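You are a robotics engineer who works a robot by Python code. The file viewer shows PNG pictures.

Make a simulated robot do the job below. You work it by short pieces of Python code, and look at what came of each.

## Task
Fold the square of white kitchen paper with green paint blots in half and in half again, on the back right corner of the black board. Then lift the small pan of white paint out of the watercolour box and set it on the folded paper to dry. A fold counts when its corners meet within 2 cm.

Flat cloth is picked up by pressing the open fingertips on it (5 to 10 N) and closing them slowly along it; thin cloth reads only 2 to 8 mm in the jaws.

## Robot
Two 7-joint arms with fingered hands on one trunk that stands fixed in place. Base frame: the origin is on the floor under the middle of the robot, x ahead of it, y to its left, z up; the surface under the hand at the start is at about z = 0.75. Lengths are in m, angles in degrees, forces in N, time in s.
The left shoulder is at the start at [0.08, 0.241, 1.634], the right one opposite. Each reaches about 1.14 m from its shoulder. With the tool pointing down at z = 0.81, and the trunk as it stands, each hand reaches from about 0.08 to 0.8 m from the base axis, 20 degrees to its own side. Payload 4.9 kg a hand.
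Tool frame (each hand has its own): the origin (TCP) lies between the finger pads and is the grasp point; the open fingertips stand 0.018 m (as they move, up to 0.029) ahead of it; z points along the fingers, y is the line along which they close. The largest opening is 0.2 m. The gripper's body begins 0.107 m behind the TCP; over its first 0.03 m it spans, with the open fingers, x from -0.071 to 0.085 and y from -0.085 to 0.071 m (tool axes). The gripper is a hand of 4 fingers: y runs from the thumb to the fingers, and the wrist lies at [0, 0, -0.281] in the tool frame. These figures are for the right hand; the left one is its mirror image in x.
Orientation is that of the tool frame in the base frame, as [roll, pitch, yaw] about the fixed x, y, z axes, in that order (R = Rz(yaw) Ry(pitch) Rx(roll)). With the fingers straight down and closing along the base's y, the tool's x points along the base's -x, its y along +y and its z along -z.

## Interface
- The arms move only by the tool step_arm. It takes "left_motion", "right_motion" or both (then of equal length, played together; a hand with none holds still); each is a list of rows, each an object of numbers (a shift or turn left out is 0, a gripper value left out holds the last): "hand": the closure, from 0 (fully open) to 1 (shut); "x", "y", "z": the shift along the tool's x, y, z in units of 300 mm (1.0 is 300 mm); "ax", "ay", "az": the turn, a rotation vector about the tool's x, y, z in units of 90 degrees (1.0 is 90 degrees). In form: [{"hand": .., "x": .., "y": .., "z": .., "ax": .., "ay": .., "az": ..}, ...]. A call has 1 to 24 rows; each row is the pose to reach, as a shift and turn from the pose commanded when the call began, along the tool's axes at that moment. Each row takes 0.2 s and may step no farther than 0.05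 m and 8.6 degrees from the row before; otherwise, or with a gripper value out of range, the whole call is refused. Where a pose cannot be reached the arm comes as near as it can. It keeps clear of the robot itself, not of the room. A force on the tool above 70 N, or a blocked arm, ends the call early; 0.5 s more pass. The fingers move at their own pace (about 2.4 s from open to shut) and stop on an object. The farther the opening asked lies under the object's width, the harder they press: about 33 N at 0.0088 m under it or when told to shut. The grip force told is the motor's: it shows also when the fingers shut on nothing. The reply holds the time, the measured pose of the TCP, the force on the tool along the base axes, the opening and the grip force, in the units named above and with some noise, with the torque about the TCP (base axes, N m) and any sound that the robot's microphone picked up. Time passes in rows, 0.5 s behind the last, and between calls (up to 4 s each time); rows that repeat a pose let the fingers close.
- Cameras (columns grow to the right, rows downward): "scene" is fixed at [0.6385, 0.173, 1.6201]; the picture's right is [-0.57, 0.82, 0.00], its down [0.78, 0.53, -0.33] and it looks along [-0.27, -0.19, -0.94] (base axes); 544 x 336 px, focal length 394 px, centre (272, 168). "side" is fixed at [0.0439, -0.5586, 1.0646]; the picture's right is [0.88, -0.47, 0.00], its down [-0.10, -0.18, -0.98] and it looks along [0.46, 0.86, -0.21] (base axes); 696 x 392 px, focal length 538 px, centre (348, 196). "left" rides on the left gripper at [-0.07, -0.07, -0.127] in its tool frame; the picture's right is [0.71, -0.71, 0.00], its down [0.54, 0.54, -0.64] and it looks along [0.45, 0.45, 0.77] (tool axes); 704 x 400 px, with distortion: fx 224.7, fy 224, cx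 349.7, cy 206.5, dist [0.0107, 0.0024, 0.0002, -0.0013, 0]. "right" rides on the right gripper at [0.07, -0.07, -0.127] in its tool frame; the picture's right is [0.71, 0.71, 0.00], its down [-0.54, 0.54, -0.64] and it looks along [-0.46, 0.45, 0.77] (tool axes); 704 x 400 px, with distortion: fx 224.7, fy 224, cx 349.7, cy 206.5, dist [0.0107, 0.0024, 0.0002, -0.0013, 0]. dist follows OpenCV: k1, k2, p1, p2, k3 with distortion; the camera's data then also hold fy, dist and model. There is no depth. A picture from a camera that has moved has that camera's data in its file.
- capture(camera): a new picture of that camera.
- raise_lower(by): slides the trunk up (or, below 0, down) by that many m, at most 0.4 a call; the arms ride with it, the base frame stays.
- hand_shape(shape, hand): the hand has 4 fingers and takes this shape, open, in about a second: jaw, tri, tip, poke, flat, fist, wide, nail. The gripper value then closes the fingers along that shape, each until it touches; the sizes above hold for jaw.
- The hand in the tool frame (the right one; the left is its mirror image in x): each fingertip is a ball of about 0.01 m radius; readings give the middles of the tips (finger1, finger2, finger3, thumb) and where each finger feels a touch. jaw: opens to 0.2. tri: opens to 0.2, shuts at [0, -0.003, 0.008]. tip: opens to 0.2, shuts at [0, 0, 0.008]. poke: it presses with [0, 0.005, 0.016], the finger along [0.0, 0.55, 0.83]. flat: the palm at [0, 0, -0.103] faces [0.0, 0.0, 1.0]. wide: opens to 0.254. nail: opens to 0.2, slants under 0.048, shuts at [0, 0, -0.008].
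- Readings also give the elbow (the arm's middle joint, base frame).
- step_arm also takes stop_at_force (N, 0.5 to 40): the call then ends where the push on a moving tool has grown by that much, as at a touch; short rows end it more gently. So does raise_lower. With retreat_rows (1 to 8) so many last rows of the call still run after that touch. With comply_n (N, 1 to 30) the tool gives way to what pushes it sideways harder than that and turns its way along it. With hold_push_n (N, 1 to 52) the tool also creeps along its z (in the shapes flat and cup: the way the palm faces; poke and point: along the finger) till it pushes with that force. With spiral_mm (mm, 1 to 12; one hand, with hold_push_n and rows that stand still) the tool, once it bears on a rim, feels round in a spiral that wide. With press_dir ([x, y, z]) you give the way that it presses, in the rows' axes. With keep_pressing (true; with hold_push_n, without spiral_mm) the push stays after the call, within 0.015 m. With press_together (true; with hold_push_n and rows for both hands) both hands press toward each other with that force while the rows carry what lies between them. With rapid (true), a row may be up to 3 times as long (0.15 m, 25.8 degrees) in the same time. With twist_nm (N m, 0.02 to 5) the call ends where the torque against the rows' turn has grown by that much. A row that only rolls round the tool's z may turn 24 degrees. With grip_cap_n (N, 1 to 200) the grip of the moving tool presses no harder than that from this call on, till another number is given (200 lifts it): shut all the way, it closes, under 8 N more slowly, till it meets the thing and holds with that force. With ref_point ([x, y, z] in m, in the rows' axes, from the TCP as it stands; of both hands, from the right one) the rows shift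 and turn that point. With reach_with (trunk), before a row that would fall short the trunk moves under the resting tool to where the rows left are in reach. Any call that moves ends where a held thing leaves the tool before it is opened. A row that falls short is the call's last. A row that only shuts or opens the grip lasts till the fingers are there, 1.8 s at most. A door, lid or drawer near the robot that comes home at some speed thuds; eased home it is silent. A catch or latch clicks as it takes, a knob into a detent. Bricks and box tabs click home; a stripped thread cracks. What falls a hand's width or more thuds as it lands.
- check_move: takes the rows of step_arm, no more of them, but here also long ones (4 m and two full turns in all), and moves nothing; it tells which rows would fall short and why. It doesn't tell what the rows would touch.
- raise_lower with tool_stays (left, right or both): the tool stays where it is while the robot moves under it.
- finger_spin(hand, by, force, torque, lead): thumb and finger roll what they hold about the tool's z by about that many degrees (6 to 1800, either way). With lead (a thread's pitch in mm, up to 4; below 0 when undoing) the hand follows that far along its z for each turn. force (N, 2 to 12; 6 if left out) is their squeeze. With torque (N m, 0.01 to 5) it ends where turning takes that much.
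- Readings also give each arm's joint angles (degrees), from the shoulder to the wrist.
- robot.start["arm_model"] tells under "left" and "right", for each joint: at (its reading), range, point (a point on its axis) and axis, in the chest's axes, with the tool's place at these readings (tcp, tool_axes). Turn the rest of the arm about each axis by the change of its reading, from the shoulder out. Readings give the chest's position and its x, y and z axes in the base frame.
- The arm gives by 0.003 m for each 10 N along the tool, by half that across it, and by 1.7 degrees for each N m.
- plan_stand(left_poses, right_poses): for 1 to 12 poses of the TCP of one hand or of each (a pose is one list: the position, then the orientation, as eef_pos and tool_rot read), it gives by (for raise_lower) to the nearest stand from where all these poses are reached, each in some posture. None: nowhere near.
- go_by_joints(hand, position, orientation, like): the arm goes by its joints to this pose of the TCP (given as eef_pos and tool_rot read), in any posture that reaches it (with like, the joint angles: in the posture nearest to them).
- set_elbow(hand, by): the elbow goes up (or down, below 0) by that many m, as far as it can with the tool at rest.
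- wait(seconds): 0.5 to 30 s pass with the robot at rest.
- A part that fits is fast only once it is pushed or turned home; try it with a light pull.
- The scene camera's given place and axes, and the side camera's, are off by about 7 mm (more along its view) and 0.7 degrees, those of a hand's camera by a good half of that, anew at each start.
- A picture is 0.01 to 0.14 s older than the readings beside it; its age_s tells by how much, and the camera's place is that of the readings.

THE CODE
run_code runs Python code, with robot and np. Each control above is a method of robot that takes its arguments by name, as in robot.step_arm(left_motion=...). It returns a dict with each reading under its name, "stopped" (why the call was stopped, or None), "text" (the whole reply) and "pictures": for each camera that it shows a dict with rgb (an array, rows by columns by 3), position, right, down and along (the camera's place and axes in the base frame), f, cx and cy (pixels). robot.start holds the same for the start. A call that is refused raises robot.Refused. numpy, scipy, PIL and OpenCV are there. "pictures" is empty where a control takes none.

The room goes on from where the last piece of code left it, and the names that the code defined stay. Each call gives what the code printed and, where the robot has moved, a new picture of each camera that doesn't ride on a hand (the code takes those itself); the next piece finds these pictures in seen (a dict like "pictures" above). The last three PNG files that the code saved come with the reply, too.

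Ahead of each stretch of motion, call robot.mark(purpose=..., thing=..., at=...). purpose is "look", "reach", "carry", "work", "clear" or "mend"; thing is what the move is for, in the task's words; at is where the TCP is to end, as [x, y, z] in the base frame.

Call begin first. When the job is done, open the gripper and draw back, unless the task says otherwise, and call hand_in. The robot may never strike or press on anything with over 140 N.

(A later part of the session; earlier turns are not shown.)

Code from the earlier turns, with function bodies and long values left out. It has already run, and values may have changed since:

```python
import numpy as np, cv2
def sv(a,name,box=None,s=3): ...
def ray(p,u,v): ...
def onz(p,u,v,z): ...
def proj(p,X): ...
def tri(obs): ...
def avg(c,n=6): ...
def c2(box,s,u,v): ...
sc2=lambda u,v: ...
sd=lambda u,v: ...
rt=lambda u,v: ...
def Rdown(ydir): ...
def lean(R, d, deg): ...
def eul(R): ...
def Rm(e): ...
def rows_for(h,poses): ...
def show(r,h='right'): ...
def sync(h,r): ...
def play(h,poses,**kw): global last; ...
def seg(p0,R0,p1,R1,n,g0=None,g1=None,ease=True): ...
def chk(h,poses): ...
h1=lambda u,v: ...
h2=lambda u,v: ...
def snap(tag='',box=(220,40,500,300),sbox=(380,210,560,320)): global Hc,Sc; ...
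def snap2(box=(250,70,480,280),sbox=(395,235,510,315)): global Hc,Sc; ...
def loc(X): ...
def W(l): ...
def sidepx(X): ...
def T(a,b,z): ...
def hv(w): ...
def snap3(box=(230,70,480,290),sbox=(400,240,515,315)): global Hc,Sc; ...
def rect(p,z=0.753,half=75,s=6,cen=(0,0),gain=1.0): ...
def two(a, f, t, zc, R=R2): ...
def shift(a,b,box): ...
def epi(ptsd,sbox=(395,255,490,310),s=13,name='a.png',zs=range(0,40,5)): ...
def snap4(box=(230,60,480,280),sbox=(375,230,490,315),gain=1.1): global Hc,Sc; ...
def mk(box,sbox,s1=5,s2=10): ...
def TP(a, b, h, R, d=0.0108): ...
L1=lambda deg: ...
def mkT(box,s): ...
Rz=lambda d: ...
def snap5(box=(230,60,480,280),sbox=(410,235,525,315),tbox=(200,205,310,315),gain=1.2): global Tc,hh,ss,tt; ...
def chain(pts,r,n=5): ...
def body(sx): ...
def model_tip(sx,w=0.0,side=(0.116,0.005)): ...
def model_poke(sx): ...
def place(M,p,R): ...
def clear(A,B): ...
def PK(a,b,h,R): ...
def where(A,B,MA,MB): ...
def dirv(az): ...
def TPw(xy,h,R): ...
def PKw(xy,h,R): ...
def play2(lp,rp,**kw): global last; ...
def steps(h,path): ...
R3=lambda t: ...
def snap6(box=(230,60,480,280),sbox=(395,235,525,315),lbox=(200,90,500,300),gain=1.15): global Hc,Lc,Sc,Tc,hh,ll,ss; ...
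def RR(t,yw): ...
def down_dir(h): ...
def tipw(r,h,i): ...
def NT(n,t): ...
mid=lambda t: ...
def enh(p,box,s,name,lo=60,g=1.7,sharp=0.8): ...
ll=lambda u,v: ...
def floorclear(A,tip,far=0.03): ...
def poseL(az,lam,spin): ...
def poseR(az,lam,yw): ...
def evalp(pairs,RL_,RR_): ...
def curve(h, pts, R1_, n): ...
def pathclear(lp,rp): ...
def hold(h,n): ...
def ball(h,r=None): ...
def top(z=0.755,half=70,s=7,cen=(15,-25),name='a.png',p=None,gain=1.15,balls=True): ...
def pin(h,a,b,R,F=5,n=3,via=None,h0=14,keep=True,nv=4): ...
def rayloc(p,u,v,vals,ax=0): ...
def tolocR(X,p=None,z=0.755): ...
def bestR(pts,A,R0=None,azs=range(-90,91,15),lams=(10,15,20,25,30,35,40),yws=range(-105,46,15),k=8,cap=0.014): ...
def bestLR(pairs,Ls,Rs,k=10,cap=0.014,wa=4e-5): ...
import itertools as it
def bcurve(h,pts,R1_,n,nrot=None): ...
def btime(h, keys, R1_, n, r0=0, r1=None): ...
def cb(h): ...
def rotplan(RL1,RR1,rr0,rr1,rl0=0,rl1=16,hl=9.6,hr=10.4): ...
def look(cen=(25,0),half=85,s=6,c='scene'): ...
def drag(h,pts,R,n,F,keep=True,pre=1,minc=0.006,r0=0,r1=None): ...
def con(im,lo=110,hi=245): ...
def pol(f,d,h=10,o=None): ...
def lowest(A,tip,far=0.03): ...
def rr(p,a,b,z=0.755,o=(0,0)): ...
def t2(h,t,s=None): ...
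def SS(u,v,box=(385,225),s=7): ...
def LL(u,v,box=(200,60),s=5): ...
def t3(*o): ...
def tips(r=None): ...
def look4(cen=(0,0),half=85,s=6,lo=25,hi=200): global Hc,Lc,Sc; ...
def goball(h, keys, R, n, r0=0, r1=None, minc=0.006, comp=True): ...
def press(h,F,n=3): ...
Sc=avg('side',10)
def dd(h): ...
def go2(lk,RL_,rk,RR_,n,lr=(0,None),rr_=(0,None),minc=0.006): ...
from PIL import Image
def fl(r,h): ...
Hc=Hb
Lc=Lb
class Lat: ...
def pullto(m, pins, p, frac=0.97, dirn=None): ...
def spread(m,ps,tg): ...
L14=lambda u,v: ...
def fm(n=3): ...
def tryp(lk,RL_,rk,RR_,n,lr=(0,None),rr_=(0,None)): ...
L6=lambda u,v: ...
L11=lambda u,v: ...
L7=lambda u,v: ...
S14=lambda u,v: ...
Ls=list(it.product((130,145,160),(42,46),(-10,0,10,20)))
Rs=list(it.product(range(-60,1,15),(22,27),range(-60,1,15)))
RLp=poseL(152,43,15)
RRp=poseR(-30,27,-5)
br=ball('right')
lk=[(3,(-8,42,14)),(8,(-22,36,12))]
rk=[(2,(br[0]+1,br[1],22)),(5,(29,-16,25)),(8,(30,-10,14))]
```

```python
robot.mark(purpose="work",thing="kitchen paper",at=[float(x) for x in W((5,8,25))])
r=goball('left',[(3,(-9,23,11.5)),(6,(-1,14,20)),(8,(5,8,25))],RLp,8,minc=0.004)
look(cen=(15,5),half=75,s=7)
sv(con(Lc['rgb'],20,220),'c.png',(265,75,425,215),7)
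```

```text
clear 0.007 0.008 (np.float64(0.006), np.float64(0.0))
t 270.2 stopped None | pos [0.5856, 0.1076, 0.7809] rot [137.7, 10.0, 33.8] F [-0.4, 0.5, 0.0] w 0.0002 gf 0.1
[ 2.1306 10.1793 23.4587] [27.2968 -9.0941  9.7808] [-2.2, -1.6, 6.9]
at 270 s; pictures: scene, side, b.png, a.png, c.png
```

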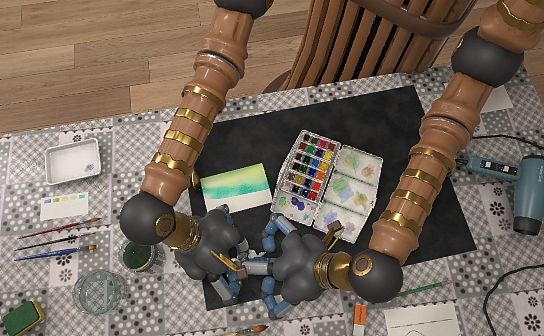

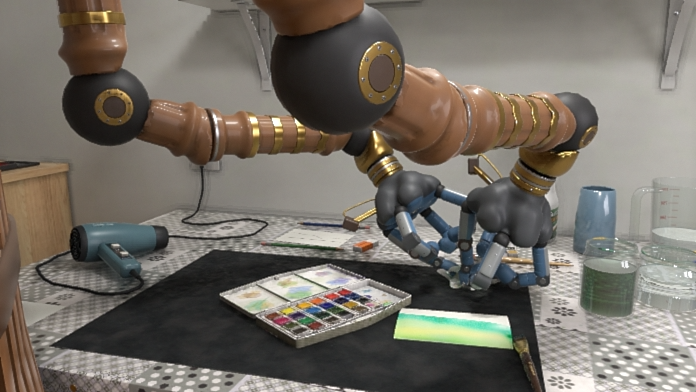

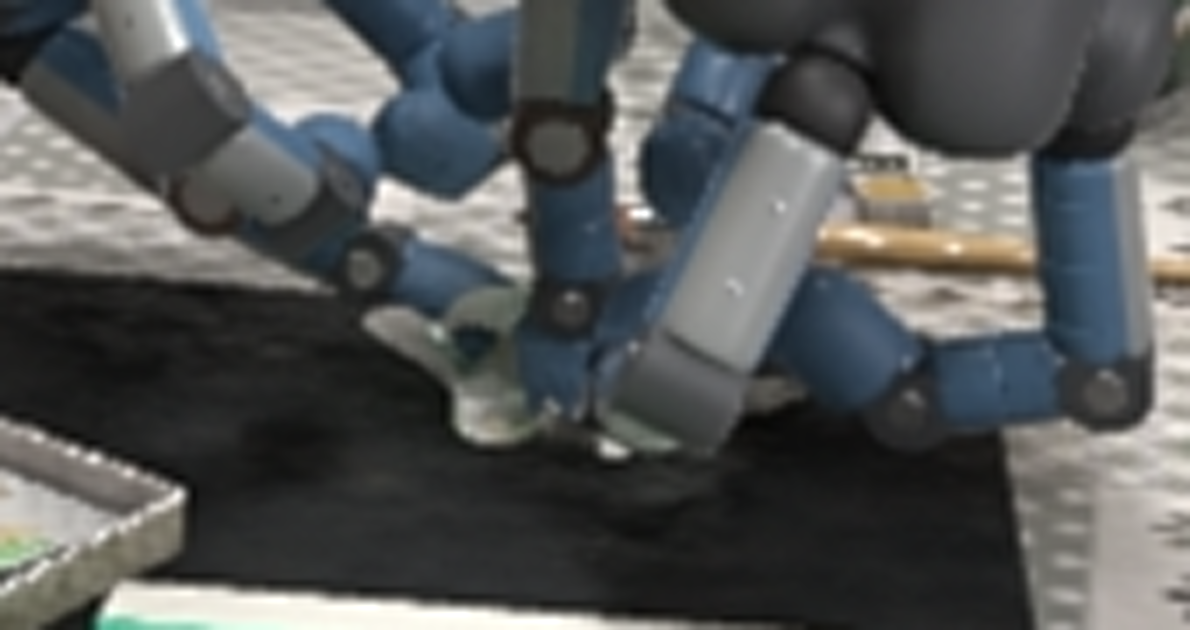

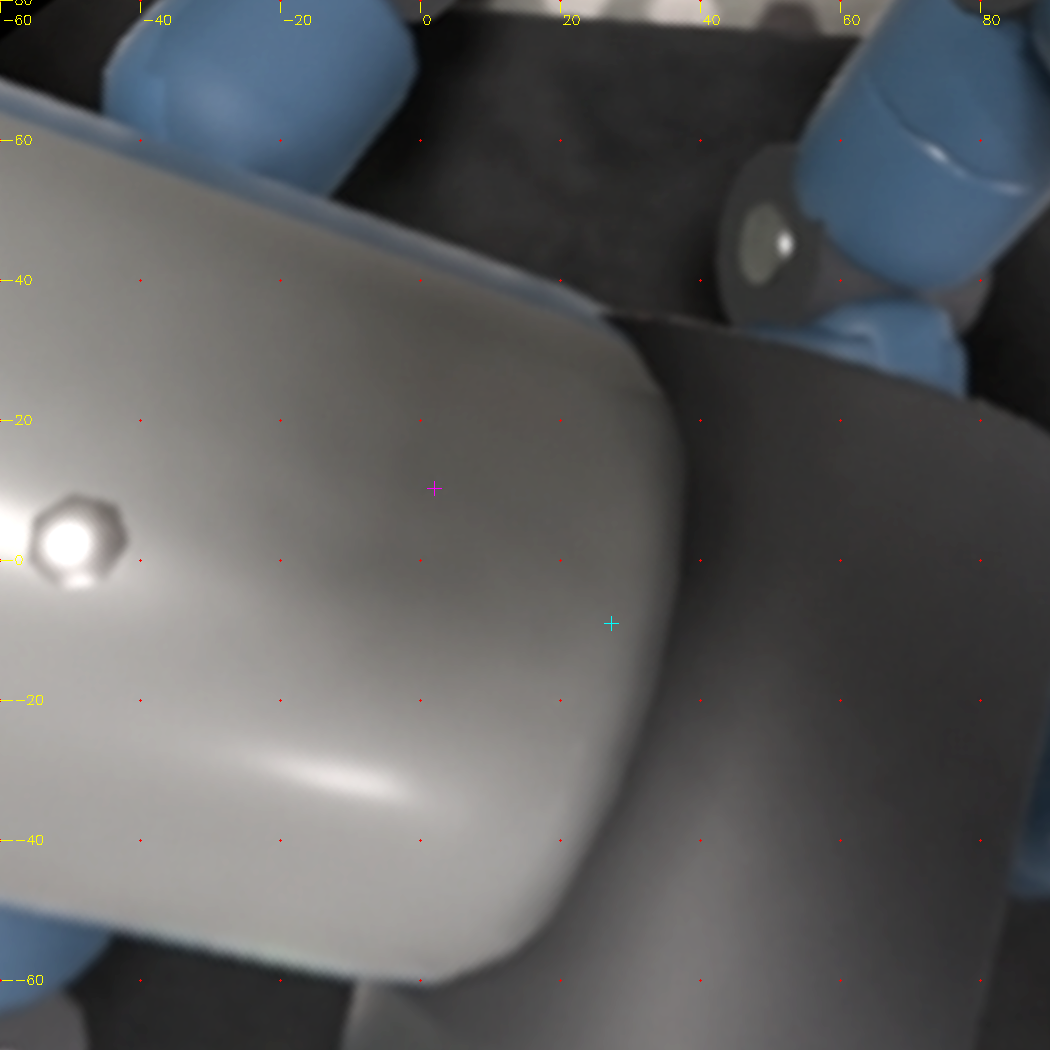

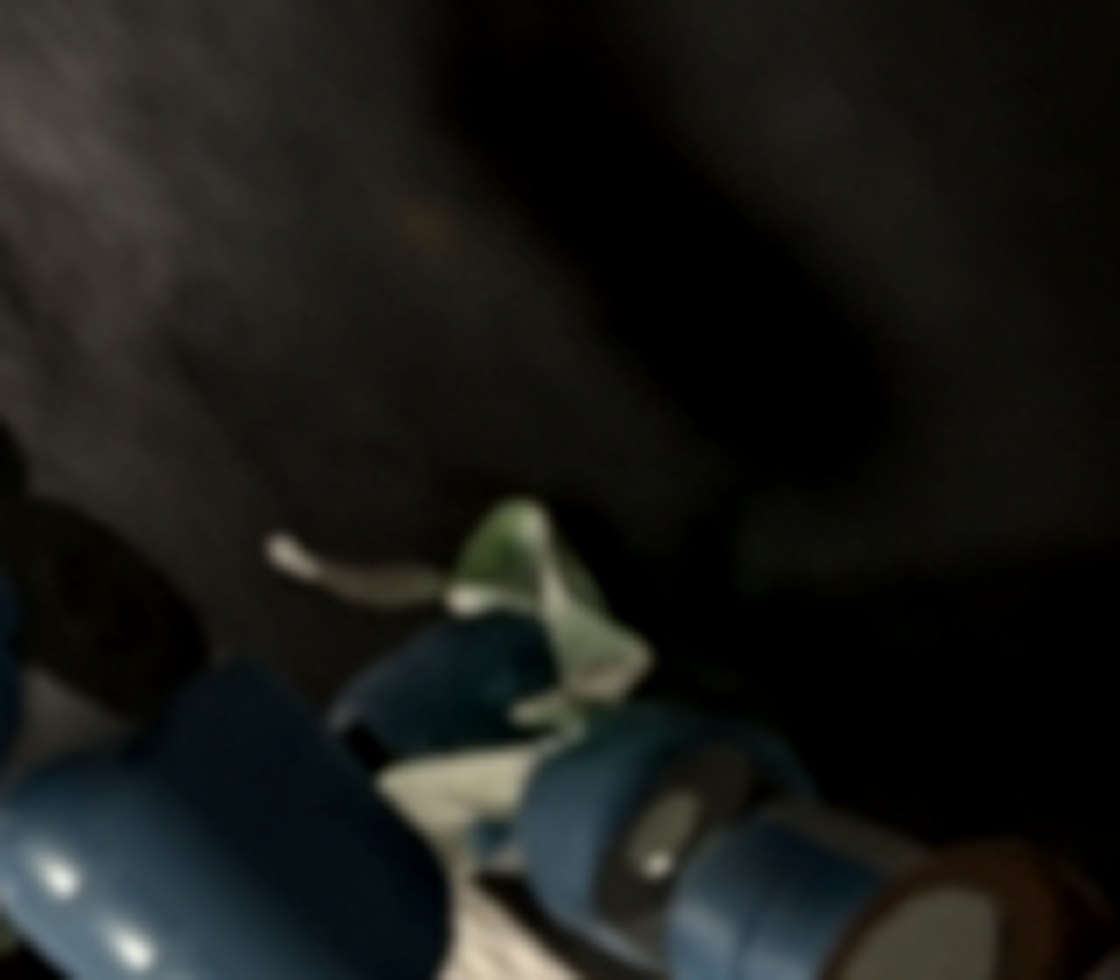

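```python
br=ball('right')
robot.mark(purpose="work",thing="kitchen paper",at=[float(x) for x in W((54,-11,10))])
r=goball('right',[(2,(br[0]+5,br[1]-1,21)),(4,(47,-11,24)),(7,(55,-11,13))],RRp,7,minc=0.004)
r=press('right',6,2)
look(cen=(20,0),half=75,s=7)
sv(con(Lc['rgb'],20,220),'c.png',(265,95,425,235),7)
```

```text
clear 0.008 0.012 (np.float64(0.008), np.float64(0.1))
t 272.2 stopped None | pos [0.6156, 0.0505, 0.771] rot [-155.1, -11.0, 43.3] F [0.3, -0.1, 0.0] w 0.0001 gf 0.1
[ 2.2052 10.2336 23.3607] [ 53.5686 -10.0792  11.7752] [-0.5, -0.4, -0.6]
t 272.9 stopped None | pos [0.6156, 0.0506, 0.7695] rot [-155.1, -11.1, 43.3] F [-2.3, -1.3, 7.3] w 0.0001 gf 0.0
[ 2.0393  9.9752 23.5587] [53.5069 -9.9893 10.2784]
at 273 s; pictures: scene, side, b.png, a.png, c.png
```

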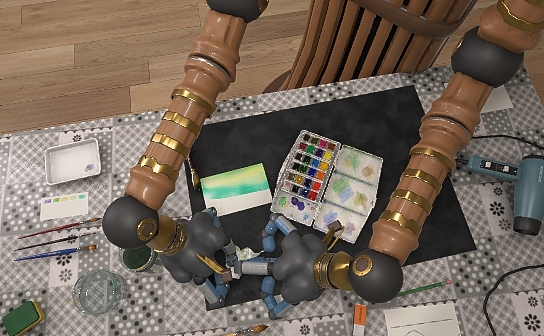

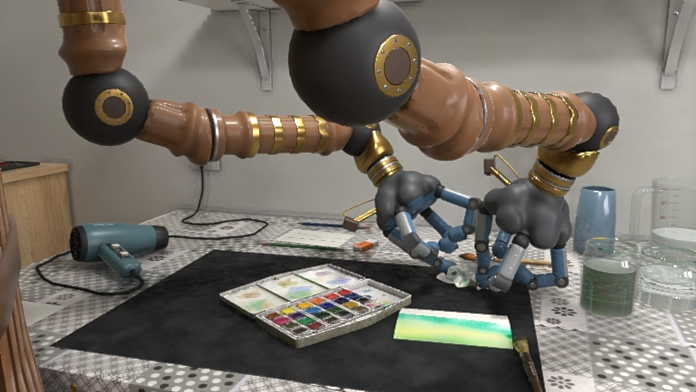

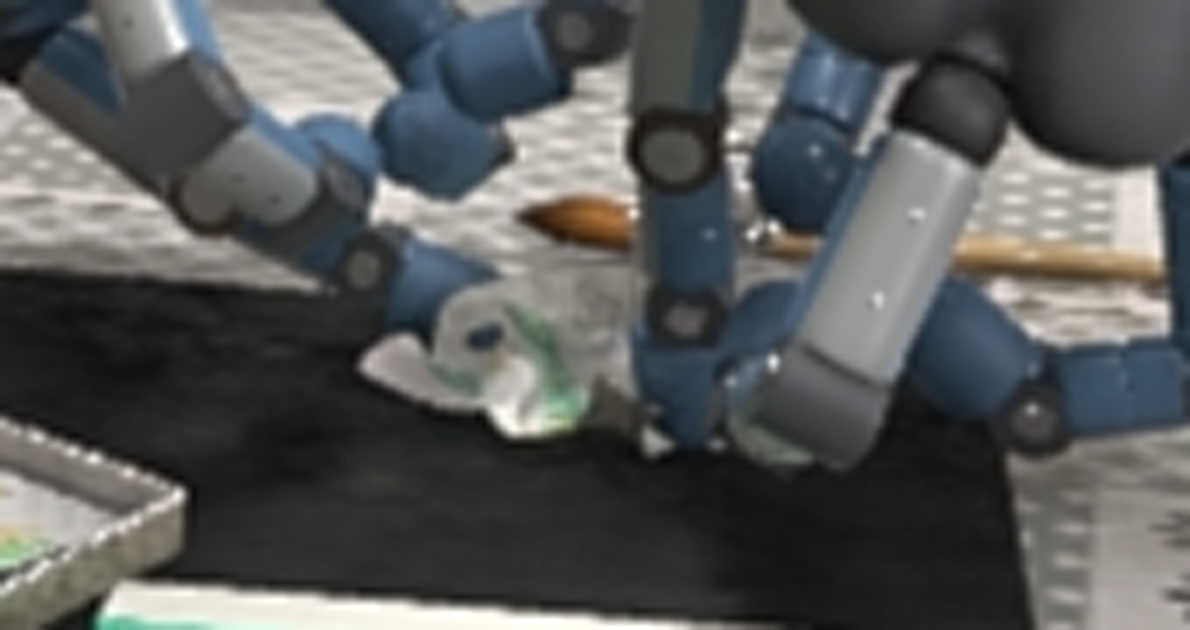

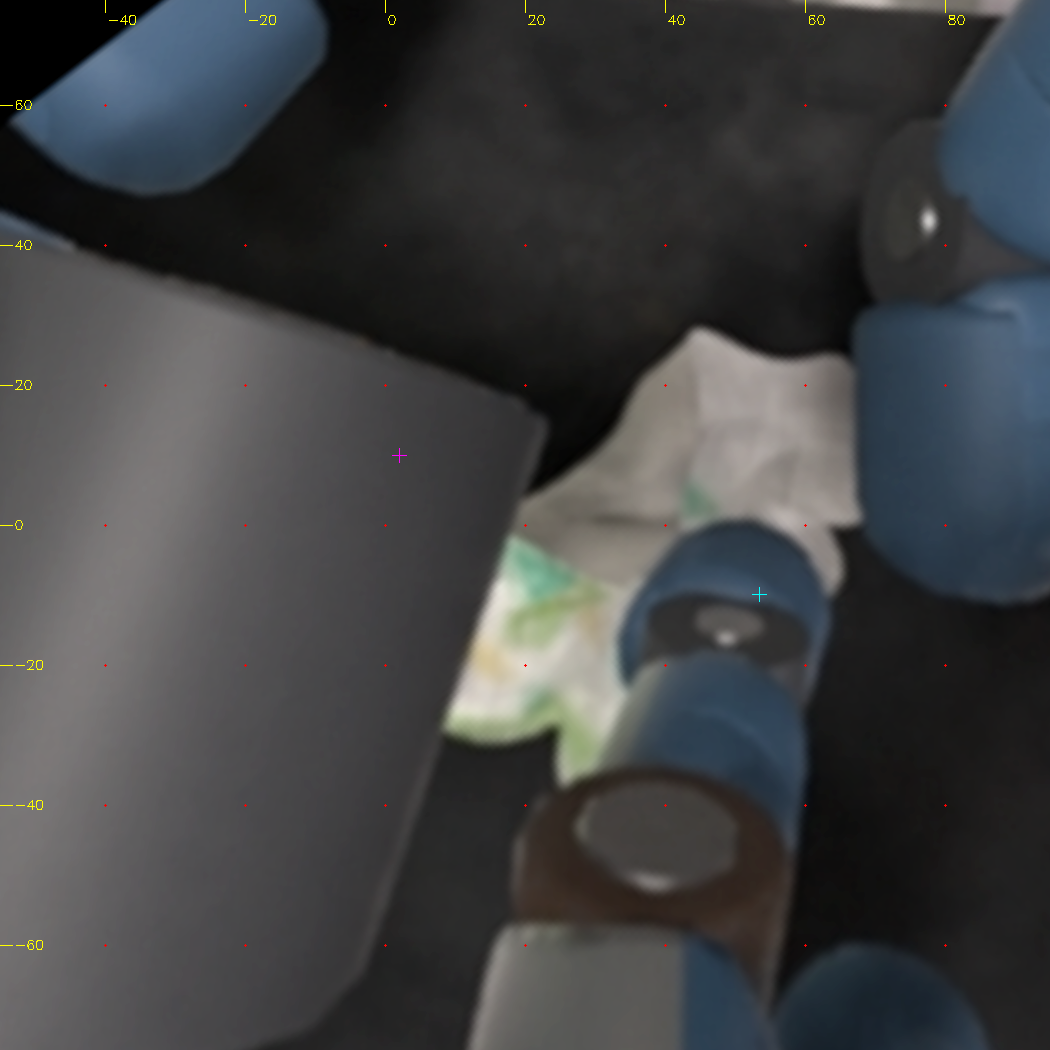

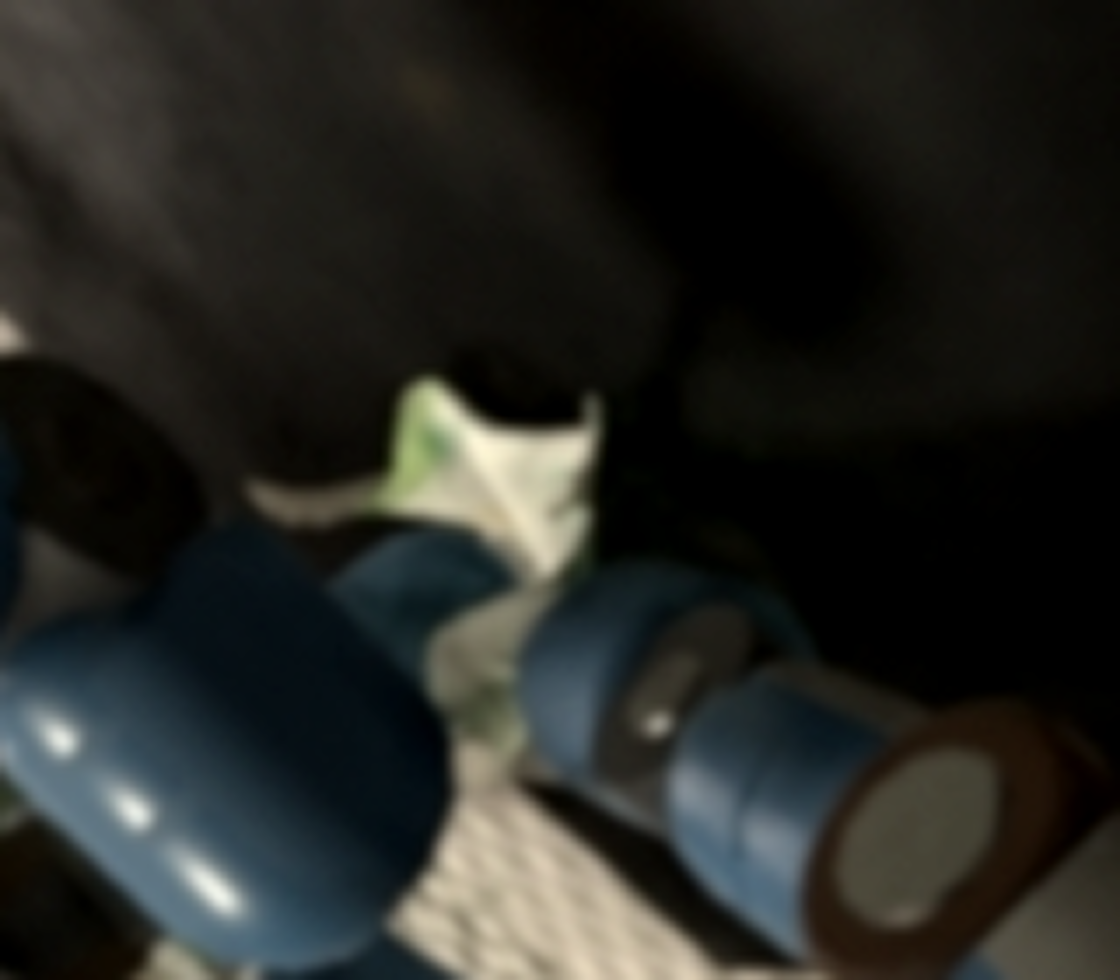

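```python
robot.mark(purpose="work",thing="kitchen paper",at=[float(x) for x in W((25,-6,20))])
keys=[(3,(14,1,24)),(6,(25,-6,20))]
for l in [(152,43,15),(160,43,15),(160,43,25),(165,43,20)]:
    p=btime('left',[(k,np.array(q)+dd('left')) for k,q in keys],poseL(*l),6,0,4)
    pc=pathclear(p,hold('right',6));print(l,pc[0],pc[1].min())
```

```text
(152, 43, 15) [ 0.015  0.011  0.008  0.004  0.002 -0.001] 0.009
(160, 43, 15) [0.016 0.013 0.01  0.007 0.004 0.001] 0.009
(160, 43, 25) [0.018 0.016 0.015 0.011 0.007 0.004] 0.009
(165, 43, 20) [0.017 0.015 0.014 0.011 0.007 0.004] 0.009
at 273 s; pictures: none, as the robot has not moved
```

```python
keys=[(3,(14,1,24)),(6,(24,-6,20))]
for l in it.product((160,168,176),(43,46),(20,28,36)):
    p=btime('left',[(k,np.array(q)+dd('left')) for k,q in keys],poseL(*l),6,0,5)
    pc=pathclear(p,hold('right',6));print(l,pc[0],pc[1].min(),steps('left',p))
```

```text
(160, 43, 20) [0.016 0.014 0.012 0.01  0.008 0.005] 0.009 (np.float64(0.005), np.float64(2.8))
(160, 43, 28) [0.017 0.016 0.015 0.011 0.008 0.005] 0.009 (np.float64(0.005), np.float64(4.5))
(160, 43, 36) [0.018 0.019 0.015 0.011 0.008 0.005] 0.009 (np.float64(0.005), np.float64(6.3))
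(160, 46, 20) [0.017 0.015 0.013 0.011 0.008 0.005] 0.009 (np.float64(0.005), np.float64(2.8))
(160, 46, 28) [0.018 0.017 0.015 0.011 0.008 0.005] 0.009 (np.float64(0.005), np.float64(4.5))
(160, 46, 36) [0.019 0.019 0.015 0.011 0.008 0.005] 0.009 (np.float64(0.005), np.float64(6.3))
(168, 43, 20) [0.017 0.015 0.013 0.011 0.008 0.005] 0.009 (np.float64(0.005), np.float64(4.6))
(168, 43, 28) [0.018 0.017 0.015 0.011 0.008 0.005] 0.009 (np.float64(0.005), np.float64(6.2))
(168, 43, 36) [0.019 0.019 0.015 0.011 0.008 0.005] 0.009 (np.float64(0.005), np.float64(7.9))
(168, 46, 20) [0.017 0.016 0.015 0.011 0.008 0.005] 0.009 (np.float64(0.005), np.float64(4.6))
(168, 46, 28) [0.018 0.018 0.015 0.011 0.008 0.005] 0.009 (np.float64(0.005), np.float64(6.2))
(168, 46, 36) [0.019 0.019 0.015 0.011 0.008 0.005] 0.009 (np.float64(0.005), np.float64(7.9))
(176, 43, 20) [0.017 0.016 0.015 0.011 0.008 0.005] 0.009 (np.float64(0.005), np.float64(6.4))
(176, 43, 28) [0.018 0.019 0.015 0.011 0.008 0.005] 0.009 (np.float64(0.005), np.float64(7.9))
(176, 43, 36) [0.02  0.019 0.015 0.011 0.008 0.005] 0.009 (np.float64(0.005), np.float64(9.6))
(176, 46, 20) [0.018 0.017 0.015 0.011 0.008 0.005] 0.009 (np.float64(0.005), np.float64(6.4))
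(176, 46, 28) [0.019 0.019 0.015 0.011 0.008 0.005] 0.009 (np.float64(0.005), np.float64(7.9))
(176, 46, 36) [0.02  0.019 0.015 0.011 0.008 0.005] 0.009 (np.float64(0.005), np.float64(9.5))
at 273 s; pictures: none, as the robot has not moved
```

```python
RLp=poseL(160,44,24)
r=goball('left',keys,RLp,6,0,5,minc=0.004)
look(cen=(20,0),half=75,s=7)
sv(con(Lc['rgb'],20,220),'c.png',(265,95,425,235),7)
```

```text
clear 0.005 0.009 (np.float64(0.005), np.float64(3.6))
t 274.6 stopped None | pos [0.5896, 0.078, 0.7761] rot [138.1, 16.5, 48.3] F [0.1, -0.3, -0.5] w 0.0002 gf 0.2
[24.4329 -9.5226 18.7897] [53.5062 -9.8606 10.2811] [-2.2, -0.1, 5.9]
at 275 s; pictures: scene, side, b.png, a.png, c.png
```

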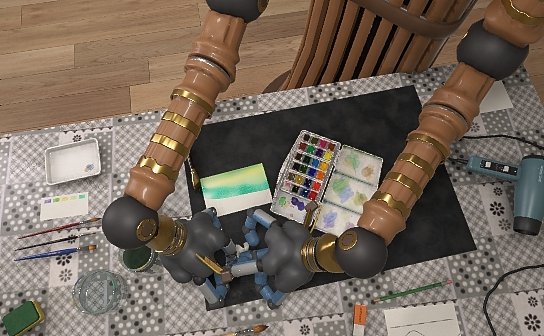

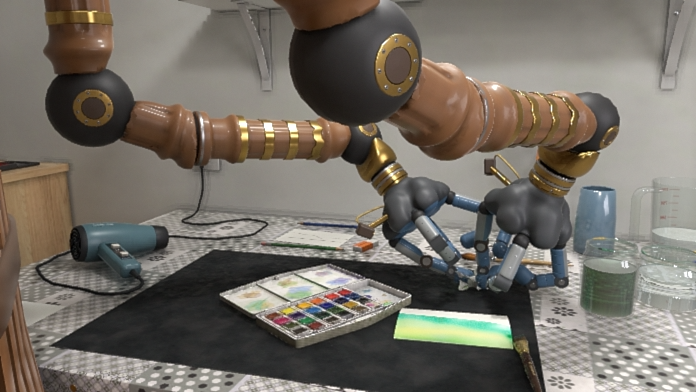

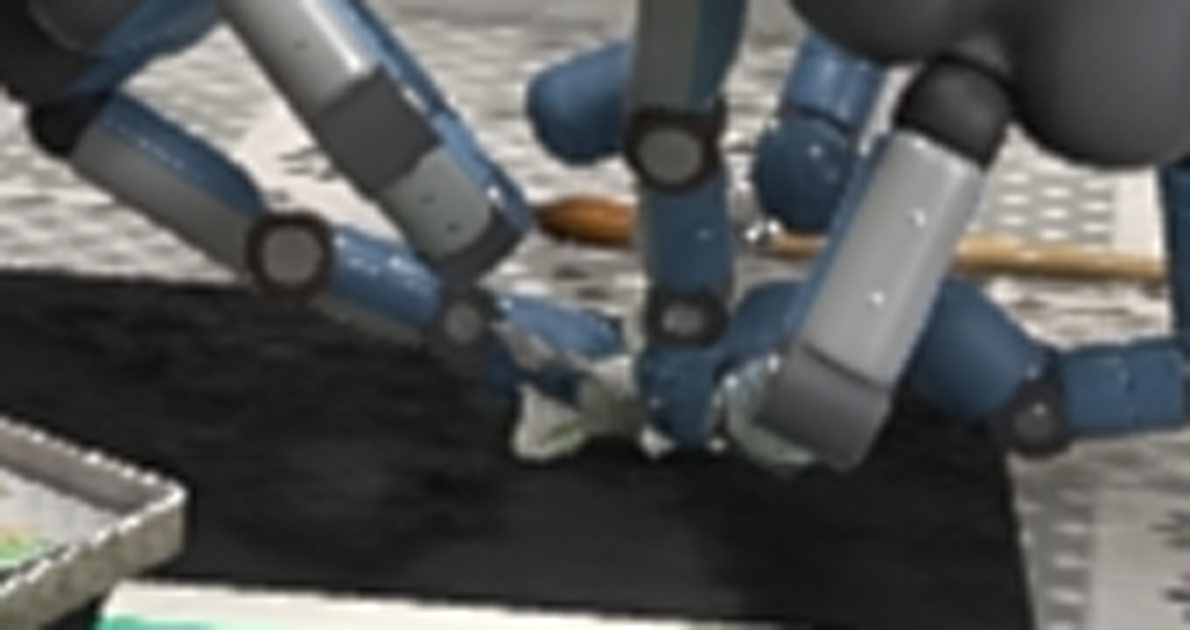

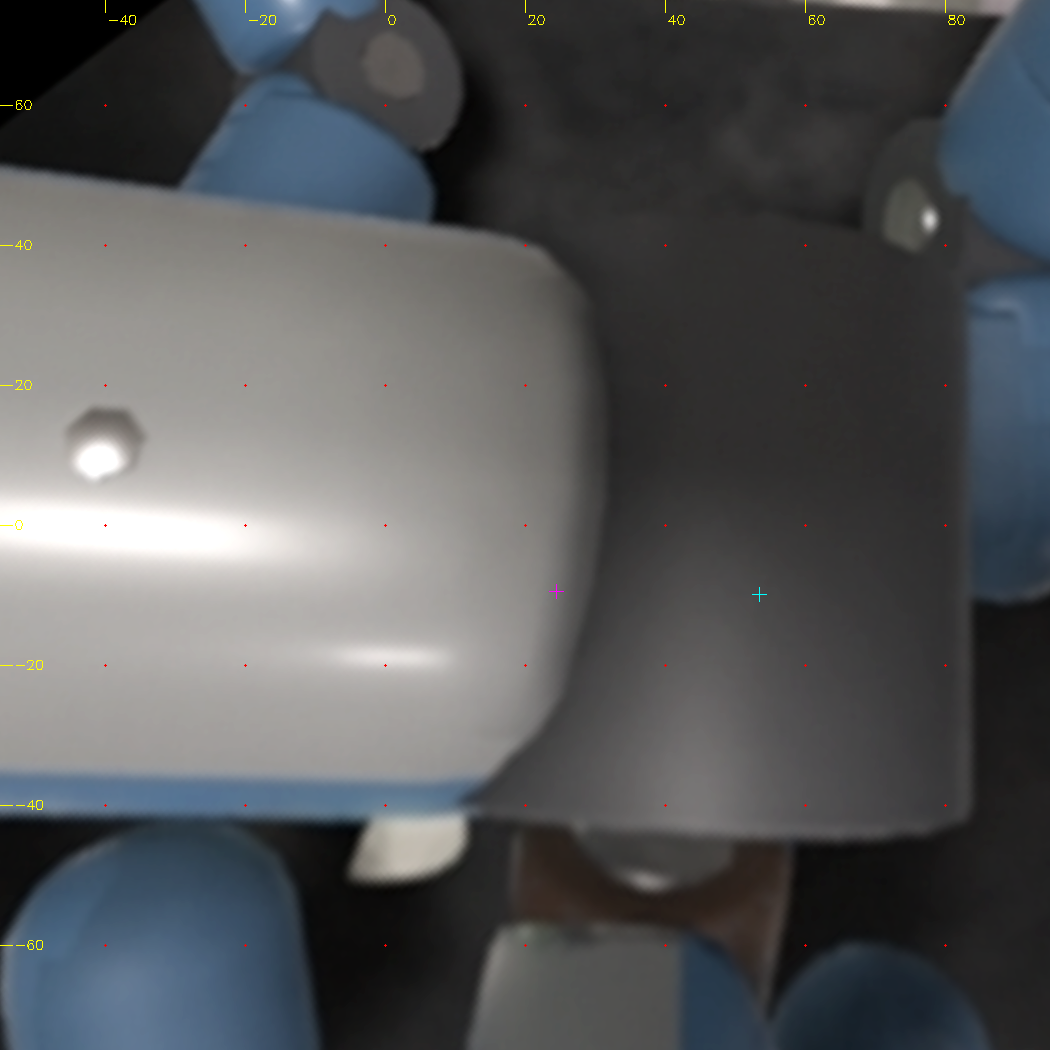

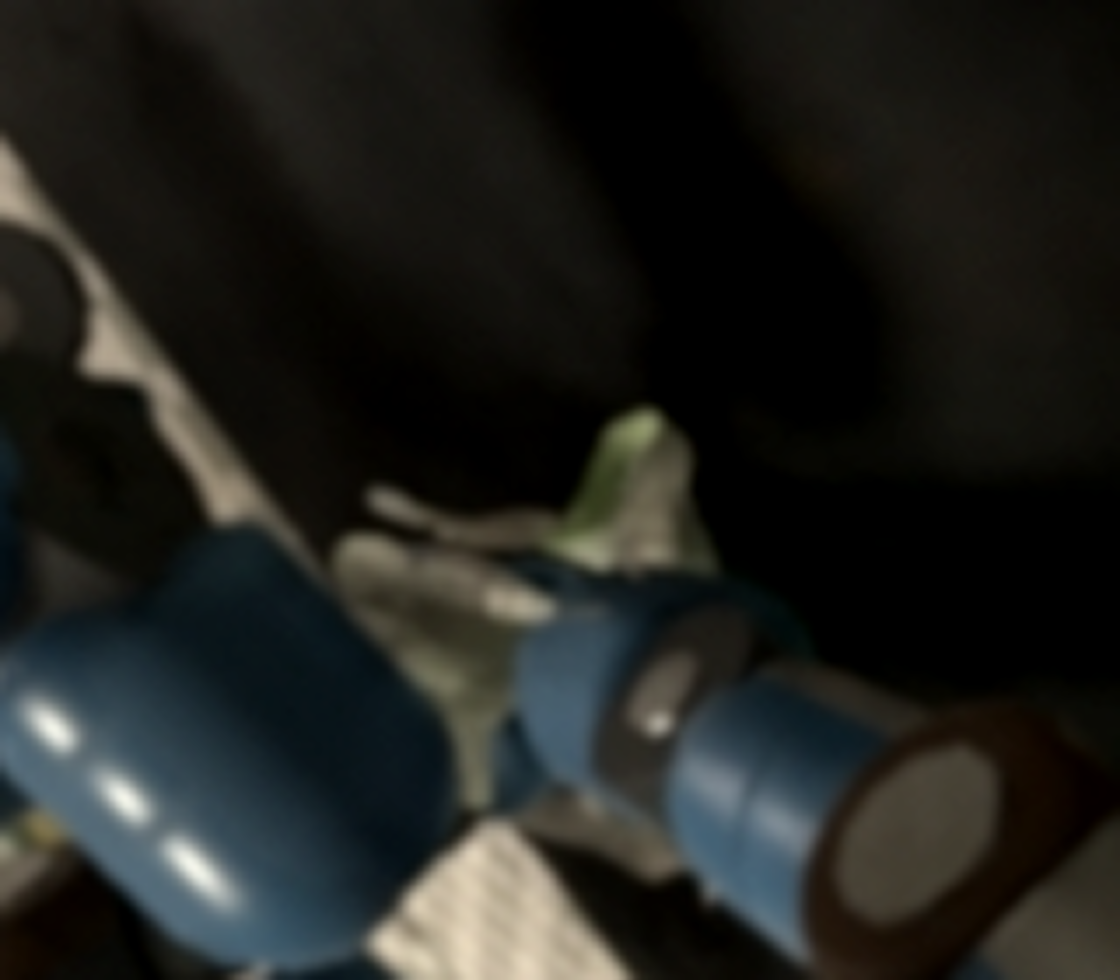

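```python
r=goball('left',[(2,(24.5,-9.5,13))],RLp,2,minc=0.004)
r=press('left',5,2)
bl=ball('left')
robot.mark(purpose="clear",thing="kitchen paper",at=[float(x) for x in W((-22,10,40))])
r=goball('left',[(3,(bl[0]-10,bl[1]+5,22)),(7,(-22,10,36))],poseL(160,43,15),7,minc=0.003)
look(cen=(25,-10),half=70,s=7)
sv(con(Lc['rgb'],20,220),'c.png',(265,75,425,215),7)
```

```text
clear 0.005 0.009 (np.float64(0.003), np.float64(0.0))
t 275.3 stopped None | pos [0.5898, 0.0788, 0.7684] rot [138.1, 16.5, 48.3] F [0.1, 0.0, 0.9] w 0.0002 gf 0.1
[24.0806 -8.777  11.0897] [53.4289 -9.9239 10.2811] [-1.7, 0.4, 6.0]
t 276.2 stopped None | pos [0.5899, 0.0791, 0.7657] rot [138.1, 16.5, 48.1] F [-0.4, 1.3, 2.1] w 0.0002 gf 0.1
[24.8005 -7.5867  9.8358] [53.2881 -9.9099 10.2811]
clear 0.009 0.009 (np.float64(0.013), np.float64(1.5))
t 278.1 stopped None | pos [0.5647, 0.1228, 0.7936] rot [138.3, 10.2, 42.1] F [-0.2, 0.0, 0.2] w 0.0002 gf 0.0
[-23.4739   9.0994  35.5877] [53.3655 -9.8466 10.2811] [-2.2, 0.3, 5.8]
at 278 s; pictures: scene, side, b.png, a.png, c.png
```

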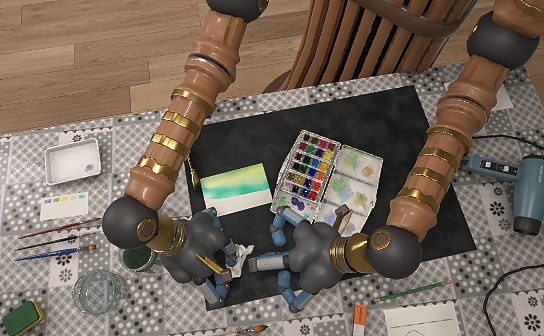

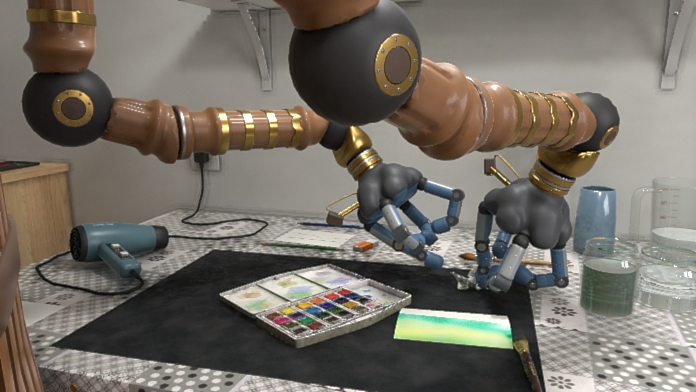

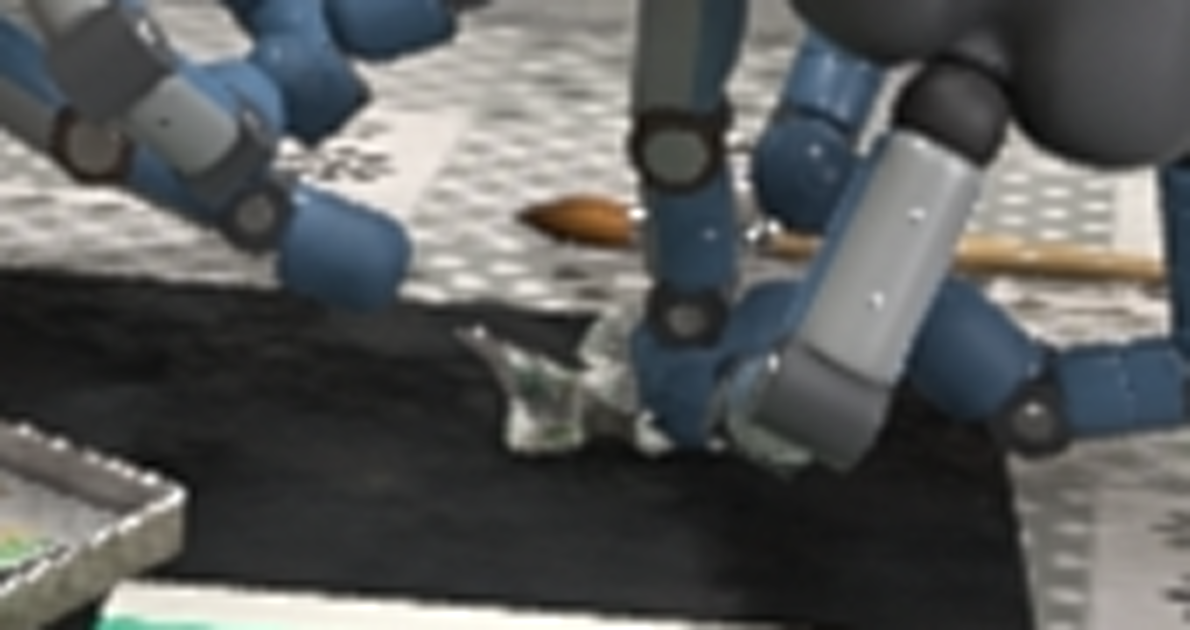

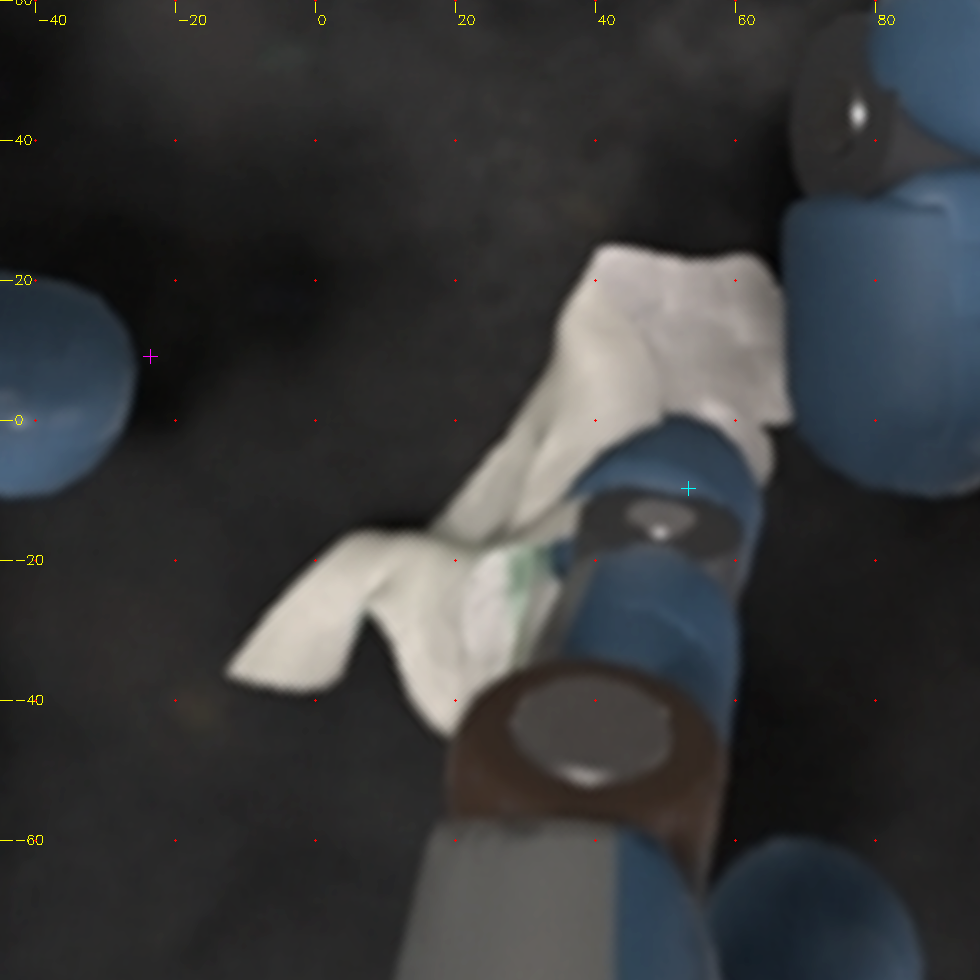

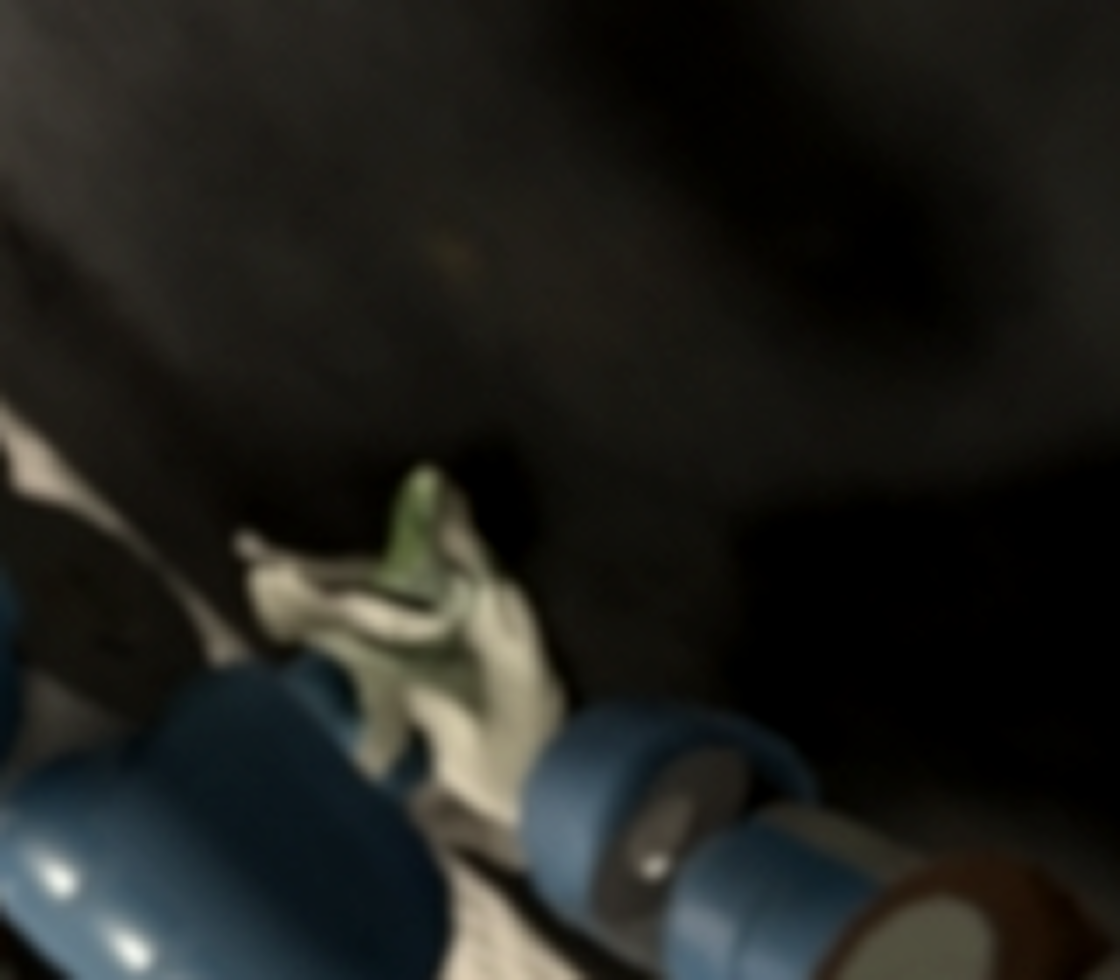

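```python
br=ball('right')
RRv=poseR(-15,18,-5)
robot.mark(purpose="clear",thing="kitchen paper",at=[float(x) for x in W((66,-32,38))])
r=goball('right',[(2,(br[0]+4,br[1]-2,20)),(6,(66,-32,40))],RRv,6,1,6)
look(cen=(35,-10),half=65,s=8)
sv(con(Lc['rgb'],20,220),'c.png',(265,105,385,225),9)
```

```text
clear 0.039 0.0 (np.float64(0.009), np.float64(2.5))
Traceback (most recent call last):
  File "code202", line 4, in <module>
    r=goball('right',[(2,(br[0]+4,br[1]-2,20)),(6,(66,-32,40))],RRv,6,1,6)
  File "code120", line 9, in goball
    assert pc[0].min()>minc and pc[1].min()>0.001 and s[1]<8.5
           ^^^^^^^^^^^^^^^^^^^^^^^^^^^^^^^^^^^^^^^^^^^^^^^^^^^
AssertionError
at 278 s; pictures: none, as the robot has not moved
```

```python
for tg in [(58,-34,40),(62,-20,45)]:
  for r_ in [(-15,18,-5),(-30,15,-30),(-50,20,-40),(-60,22,-45),(10,18,15)]:
    p=btime('right',[(2,np.array((br[0]+3,br[1]-2,20))+dd('right')),(8,np.array(tg)+dd('right'))],poseR(*r_),8,0,8)
    pc=pathclear(hold('left',8),p);print(tg,r_,pc[0].min(),pc[1],steps('right',p))
```

```text
(58, -34, 40) (-15, 18, -5) 0.037 [0.012 0.012 0.01  0.009 0.009 0.01  0.009 0.005] (np.float64(0.006), np.float64(1.5))
(58, -34, 40) (-30, 15, -30) 0.034 [0.012 0.01  0.006 0.005 0.009 0.014 0.016 0.019] (np.float64(0.006), np.float64(4.0))
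(58, -34, 40) (-50, 20, -40) 0.037 [0.011 0.009 0.006 0.008 0.014 0.02  0.029 0.033] (np.float64(0.006), np.float64(5.0))
(58, -34, 40) (-60, 22, -45) 0.037 [0.011 0.008 0.007 0.011 0.017 0.026 0.033 0.033] (np.float64(0.006), np.float64(5.7))
(58, -34, 40) (10, 18, 15) 0.029 [0.013 0.015 0.017 0.02  0.023 0.026 0.028 0.027] (np.float64(0.006), np.float64(3.5))
(62, -20, 45) (-15, 18, -5) 0.037 [0.012 0.012 0.01  0.009 0.01  0.011 0.009 0.006] (np.float64(0.005), np.float64(1.5))
(62, -20, 45) (-30, 15, -30) 0.03 [0.012 0.01  0.006 0.006 0.008 0.01  0.011 0.013] (np.float64(0.005), np.float64(4.0))
(62, -20, 45) (-50, 20, -40) 0.035 [0.011 0.009 0.006 0.007 0.013 0.018 0.023 0.026] (np.float64(0.005), np.float64(5.0))
(62, -20, 45) (-60, 22, -45) 0.036 [0.011 0.008 0.007 0.01  0.016 0.023 0.031 0.033] (np.float64(0.005), np.float64(5.7))
(62, -20, 45) (10, 18, 15) 0.035 [0.013 0.015 0.017 0.021 0.026 0.03  0.033 0.033] (np.float64(0.005), np.float64(3.5))
at 278 s; pictures: none, as the robot has not moved
```

```python
RRv=poseR(-55,22,-38)
r=goball('right',[(2,(br[0]+3,br[1]-2,20)),(8,(60,-46,40))],RRv,8,1,8)
look(cen=(35,-10),half=65,s=8)
sv(con(Lc['rgb'],20,220),'c.png',(265,105,385,225),9)
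```

```text
clear 0.038 0.005 (np.float64(0.009), np.float64(5.4))
t 280.2 stopped None | pos [0.5974, 0.0218, 0.7948] rot [-158.9, -6.4, 11.6] F [-0.5, -0.1, -0.8] w 0.0001 gf 0.0
[-22.2817   9.0509  34.0787] [ 59.3657 -43.2227  35.242 ] [0.5, 0.8, 0.1]
at 280 s; pictures: scene, side, b.png, a.png, c.png
```

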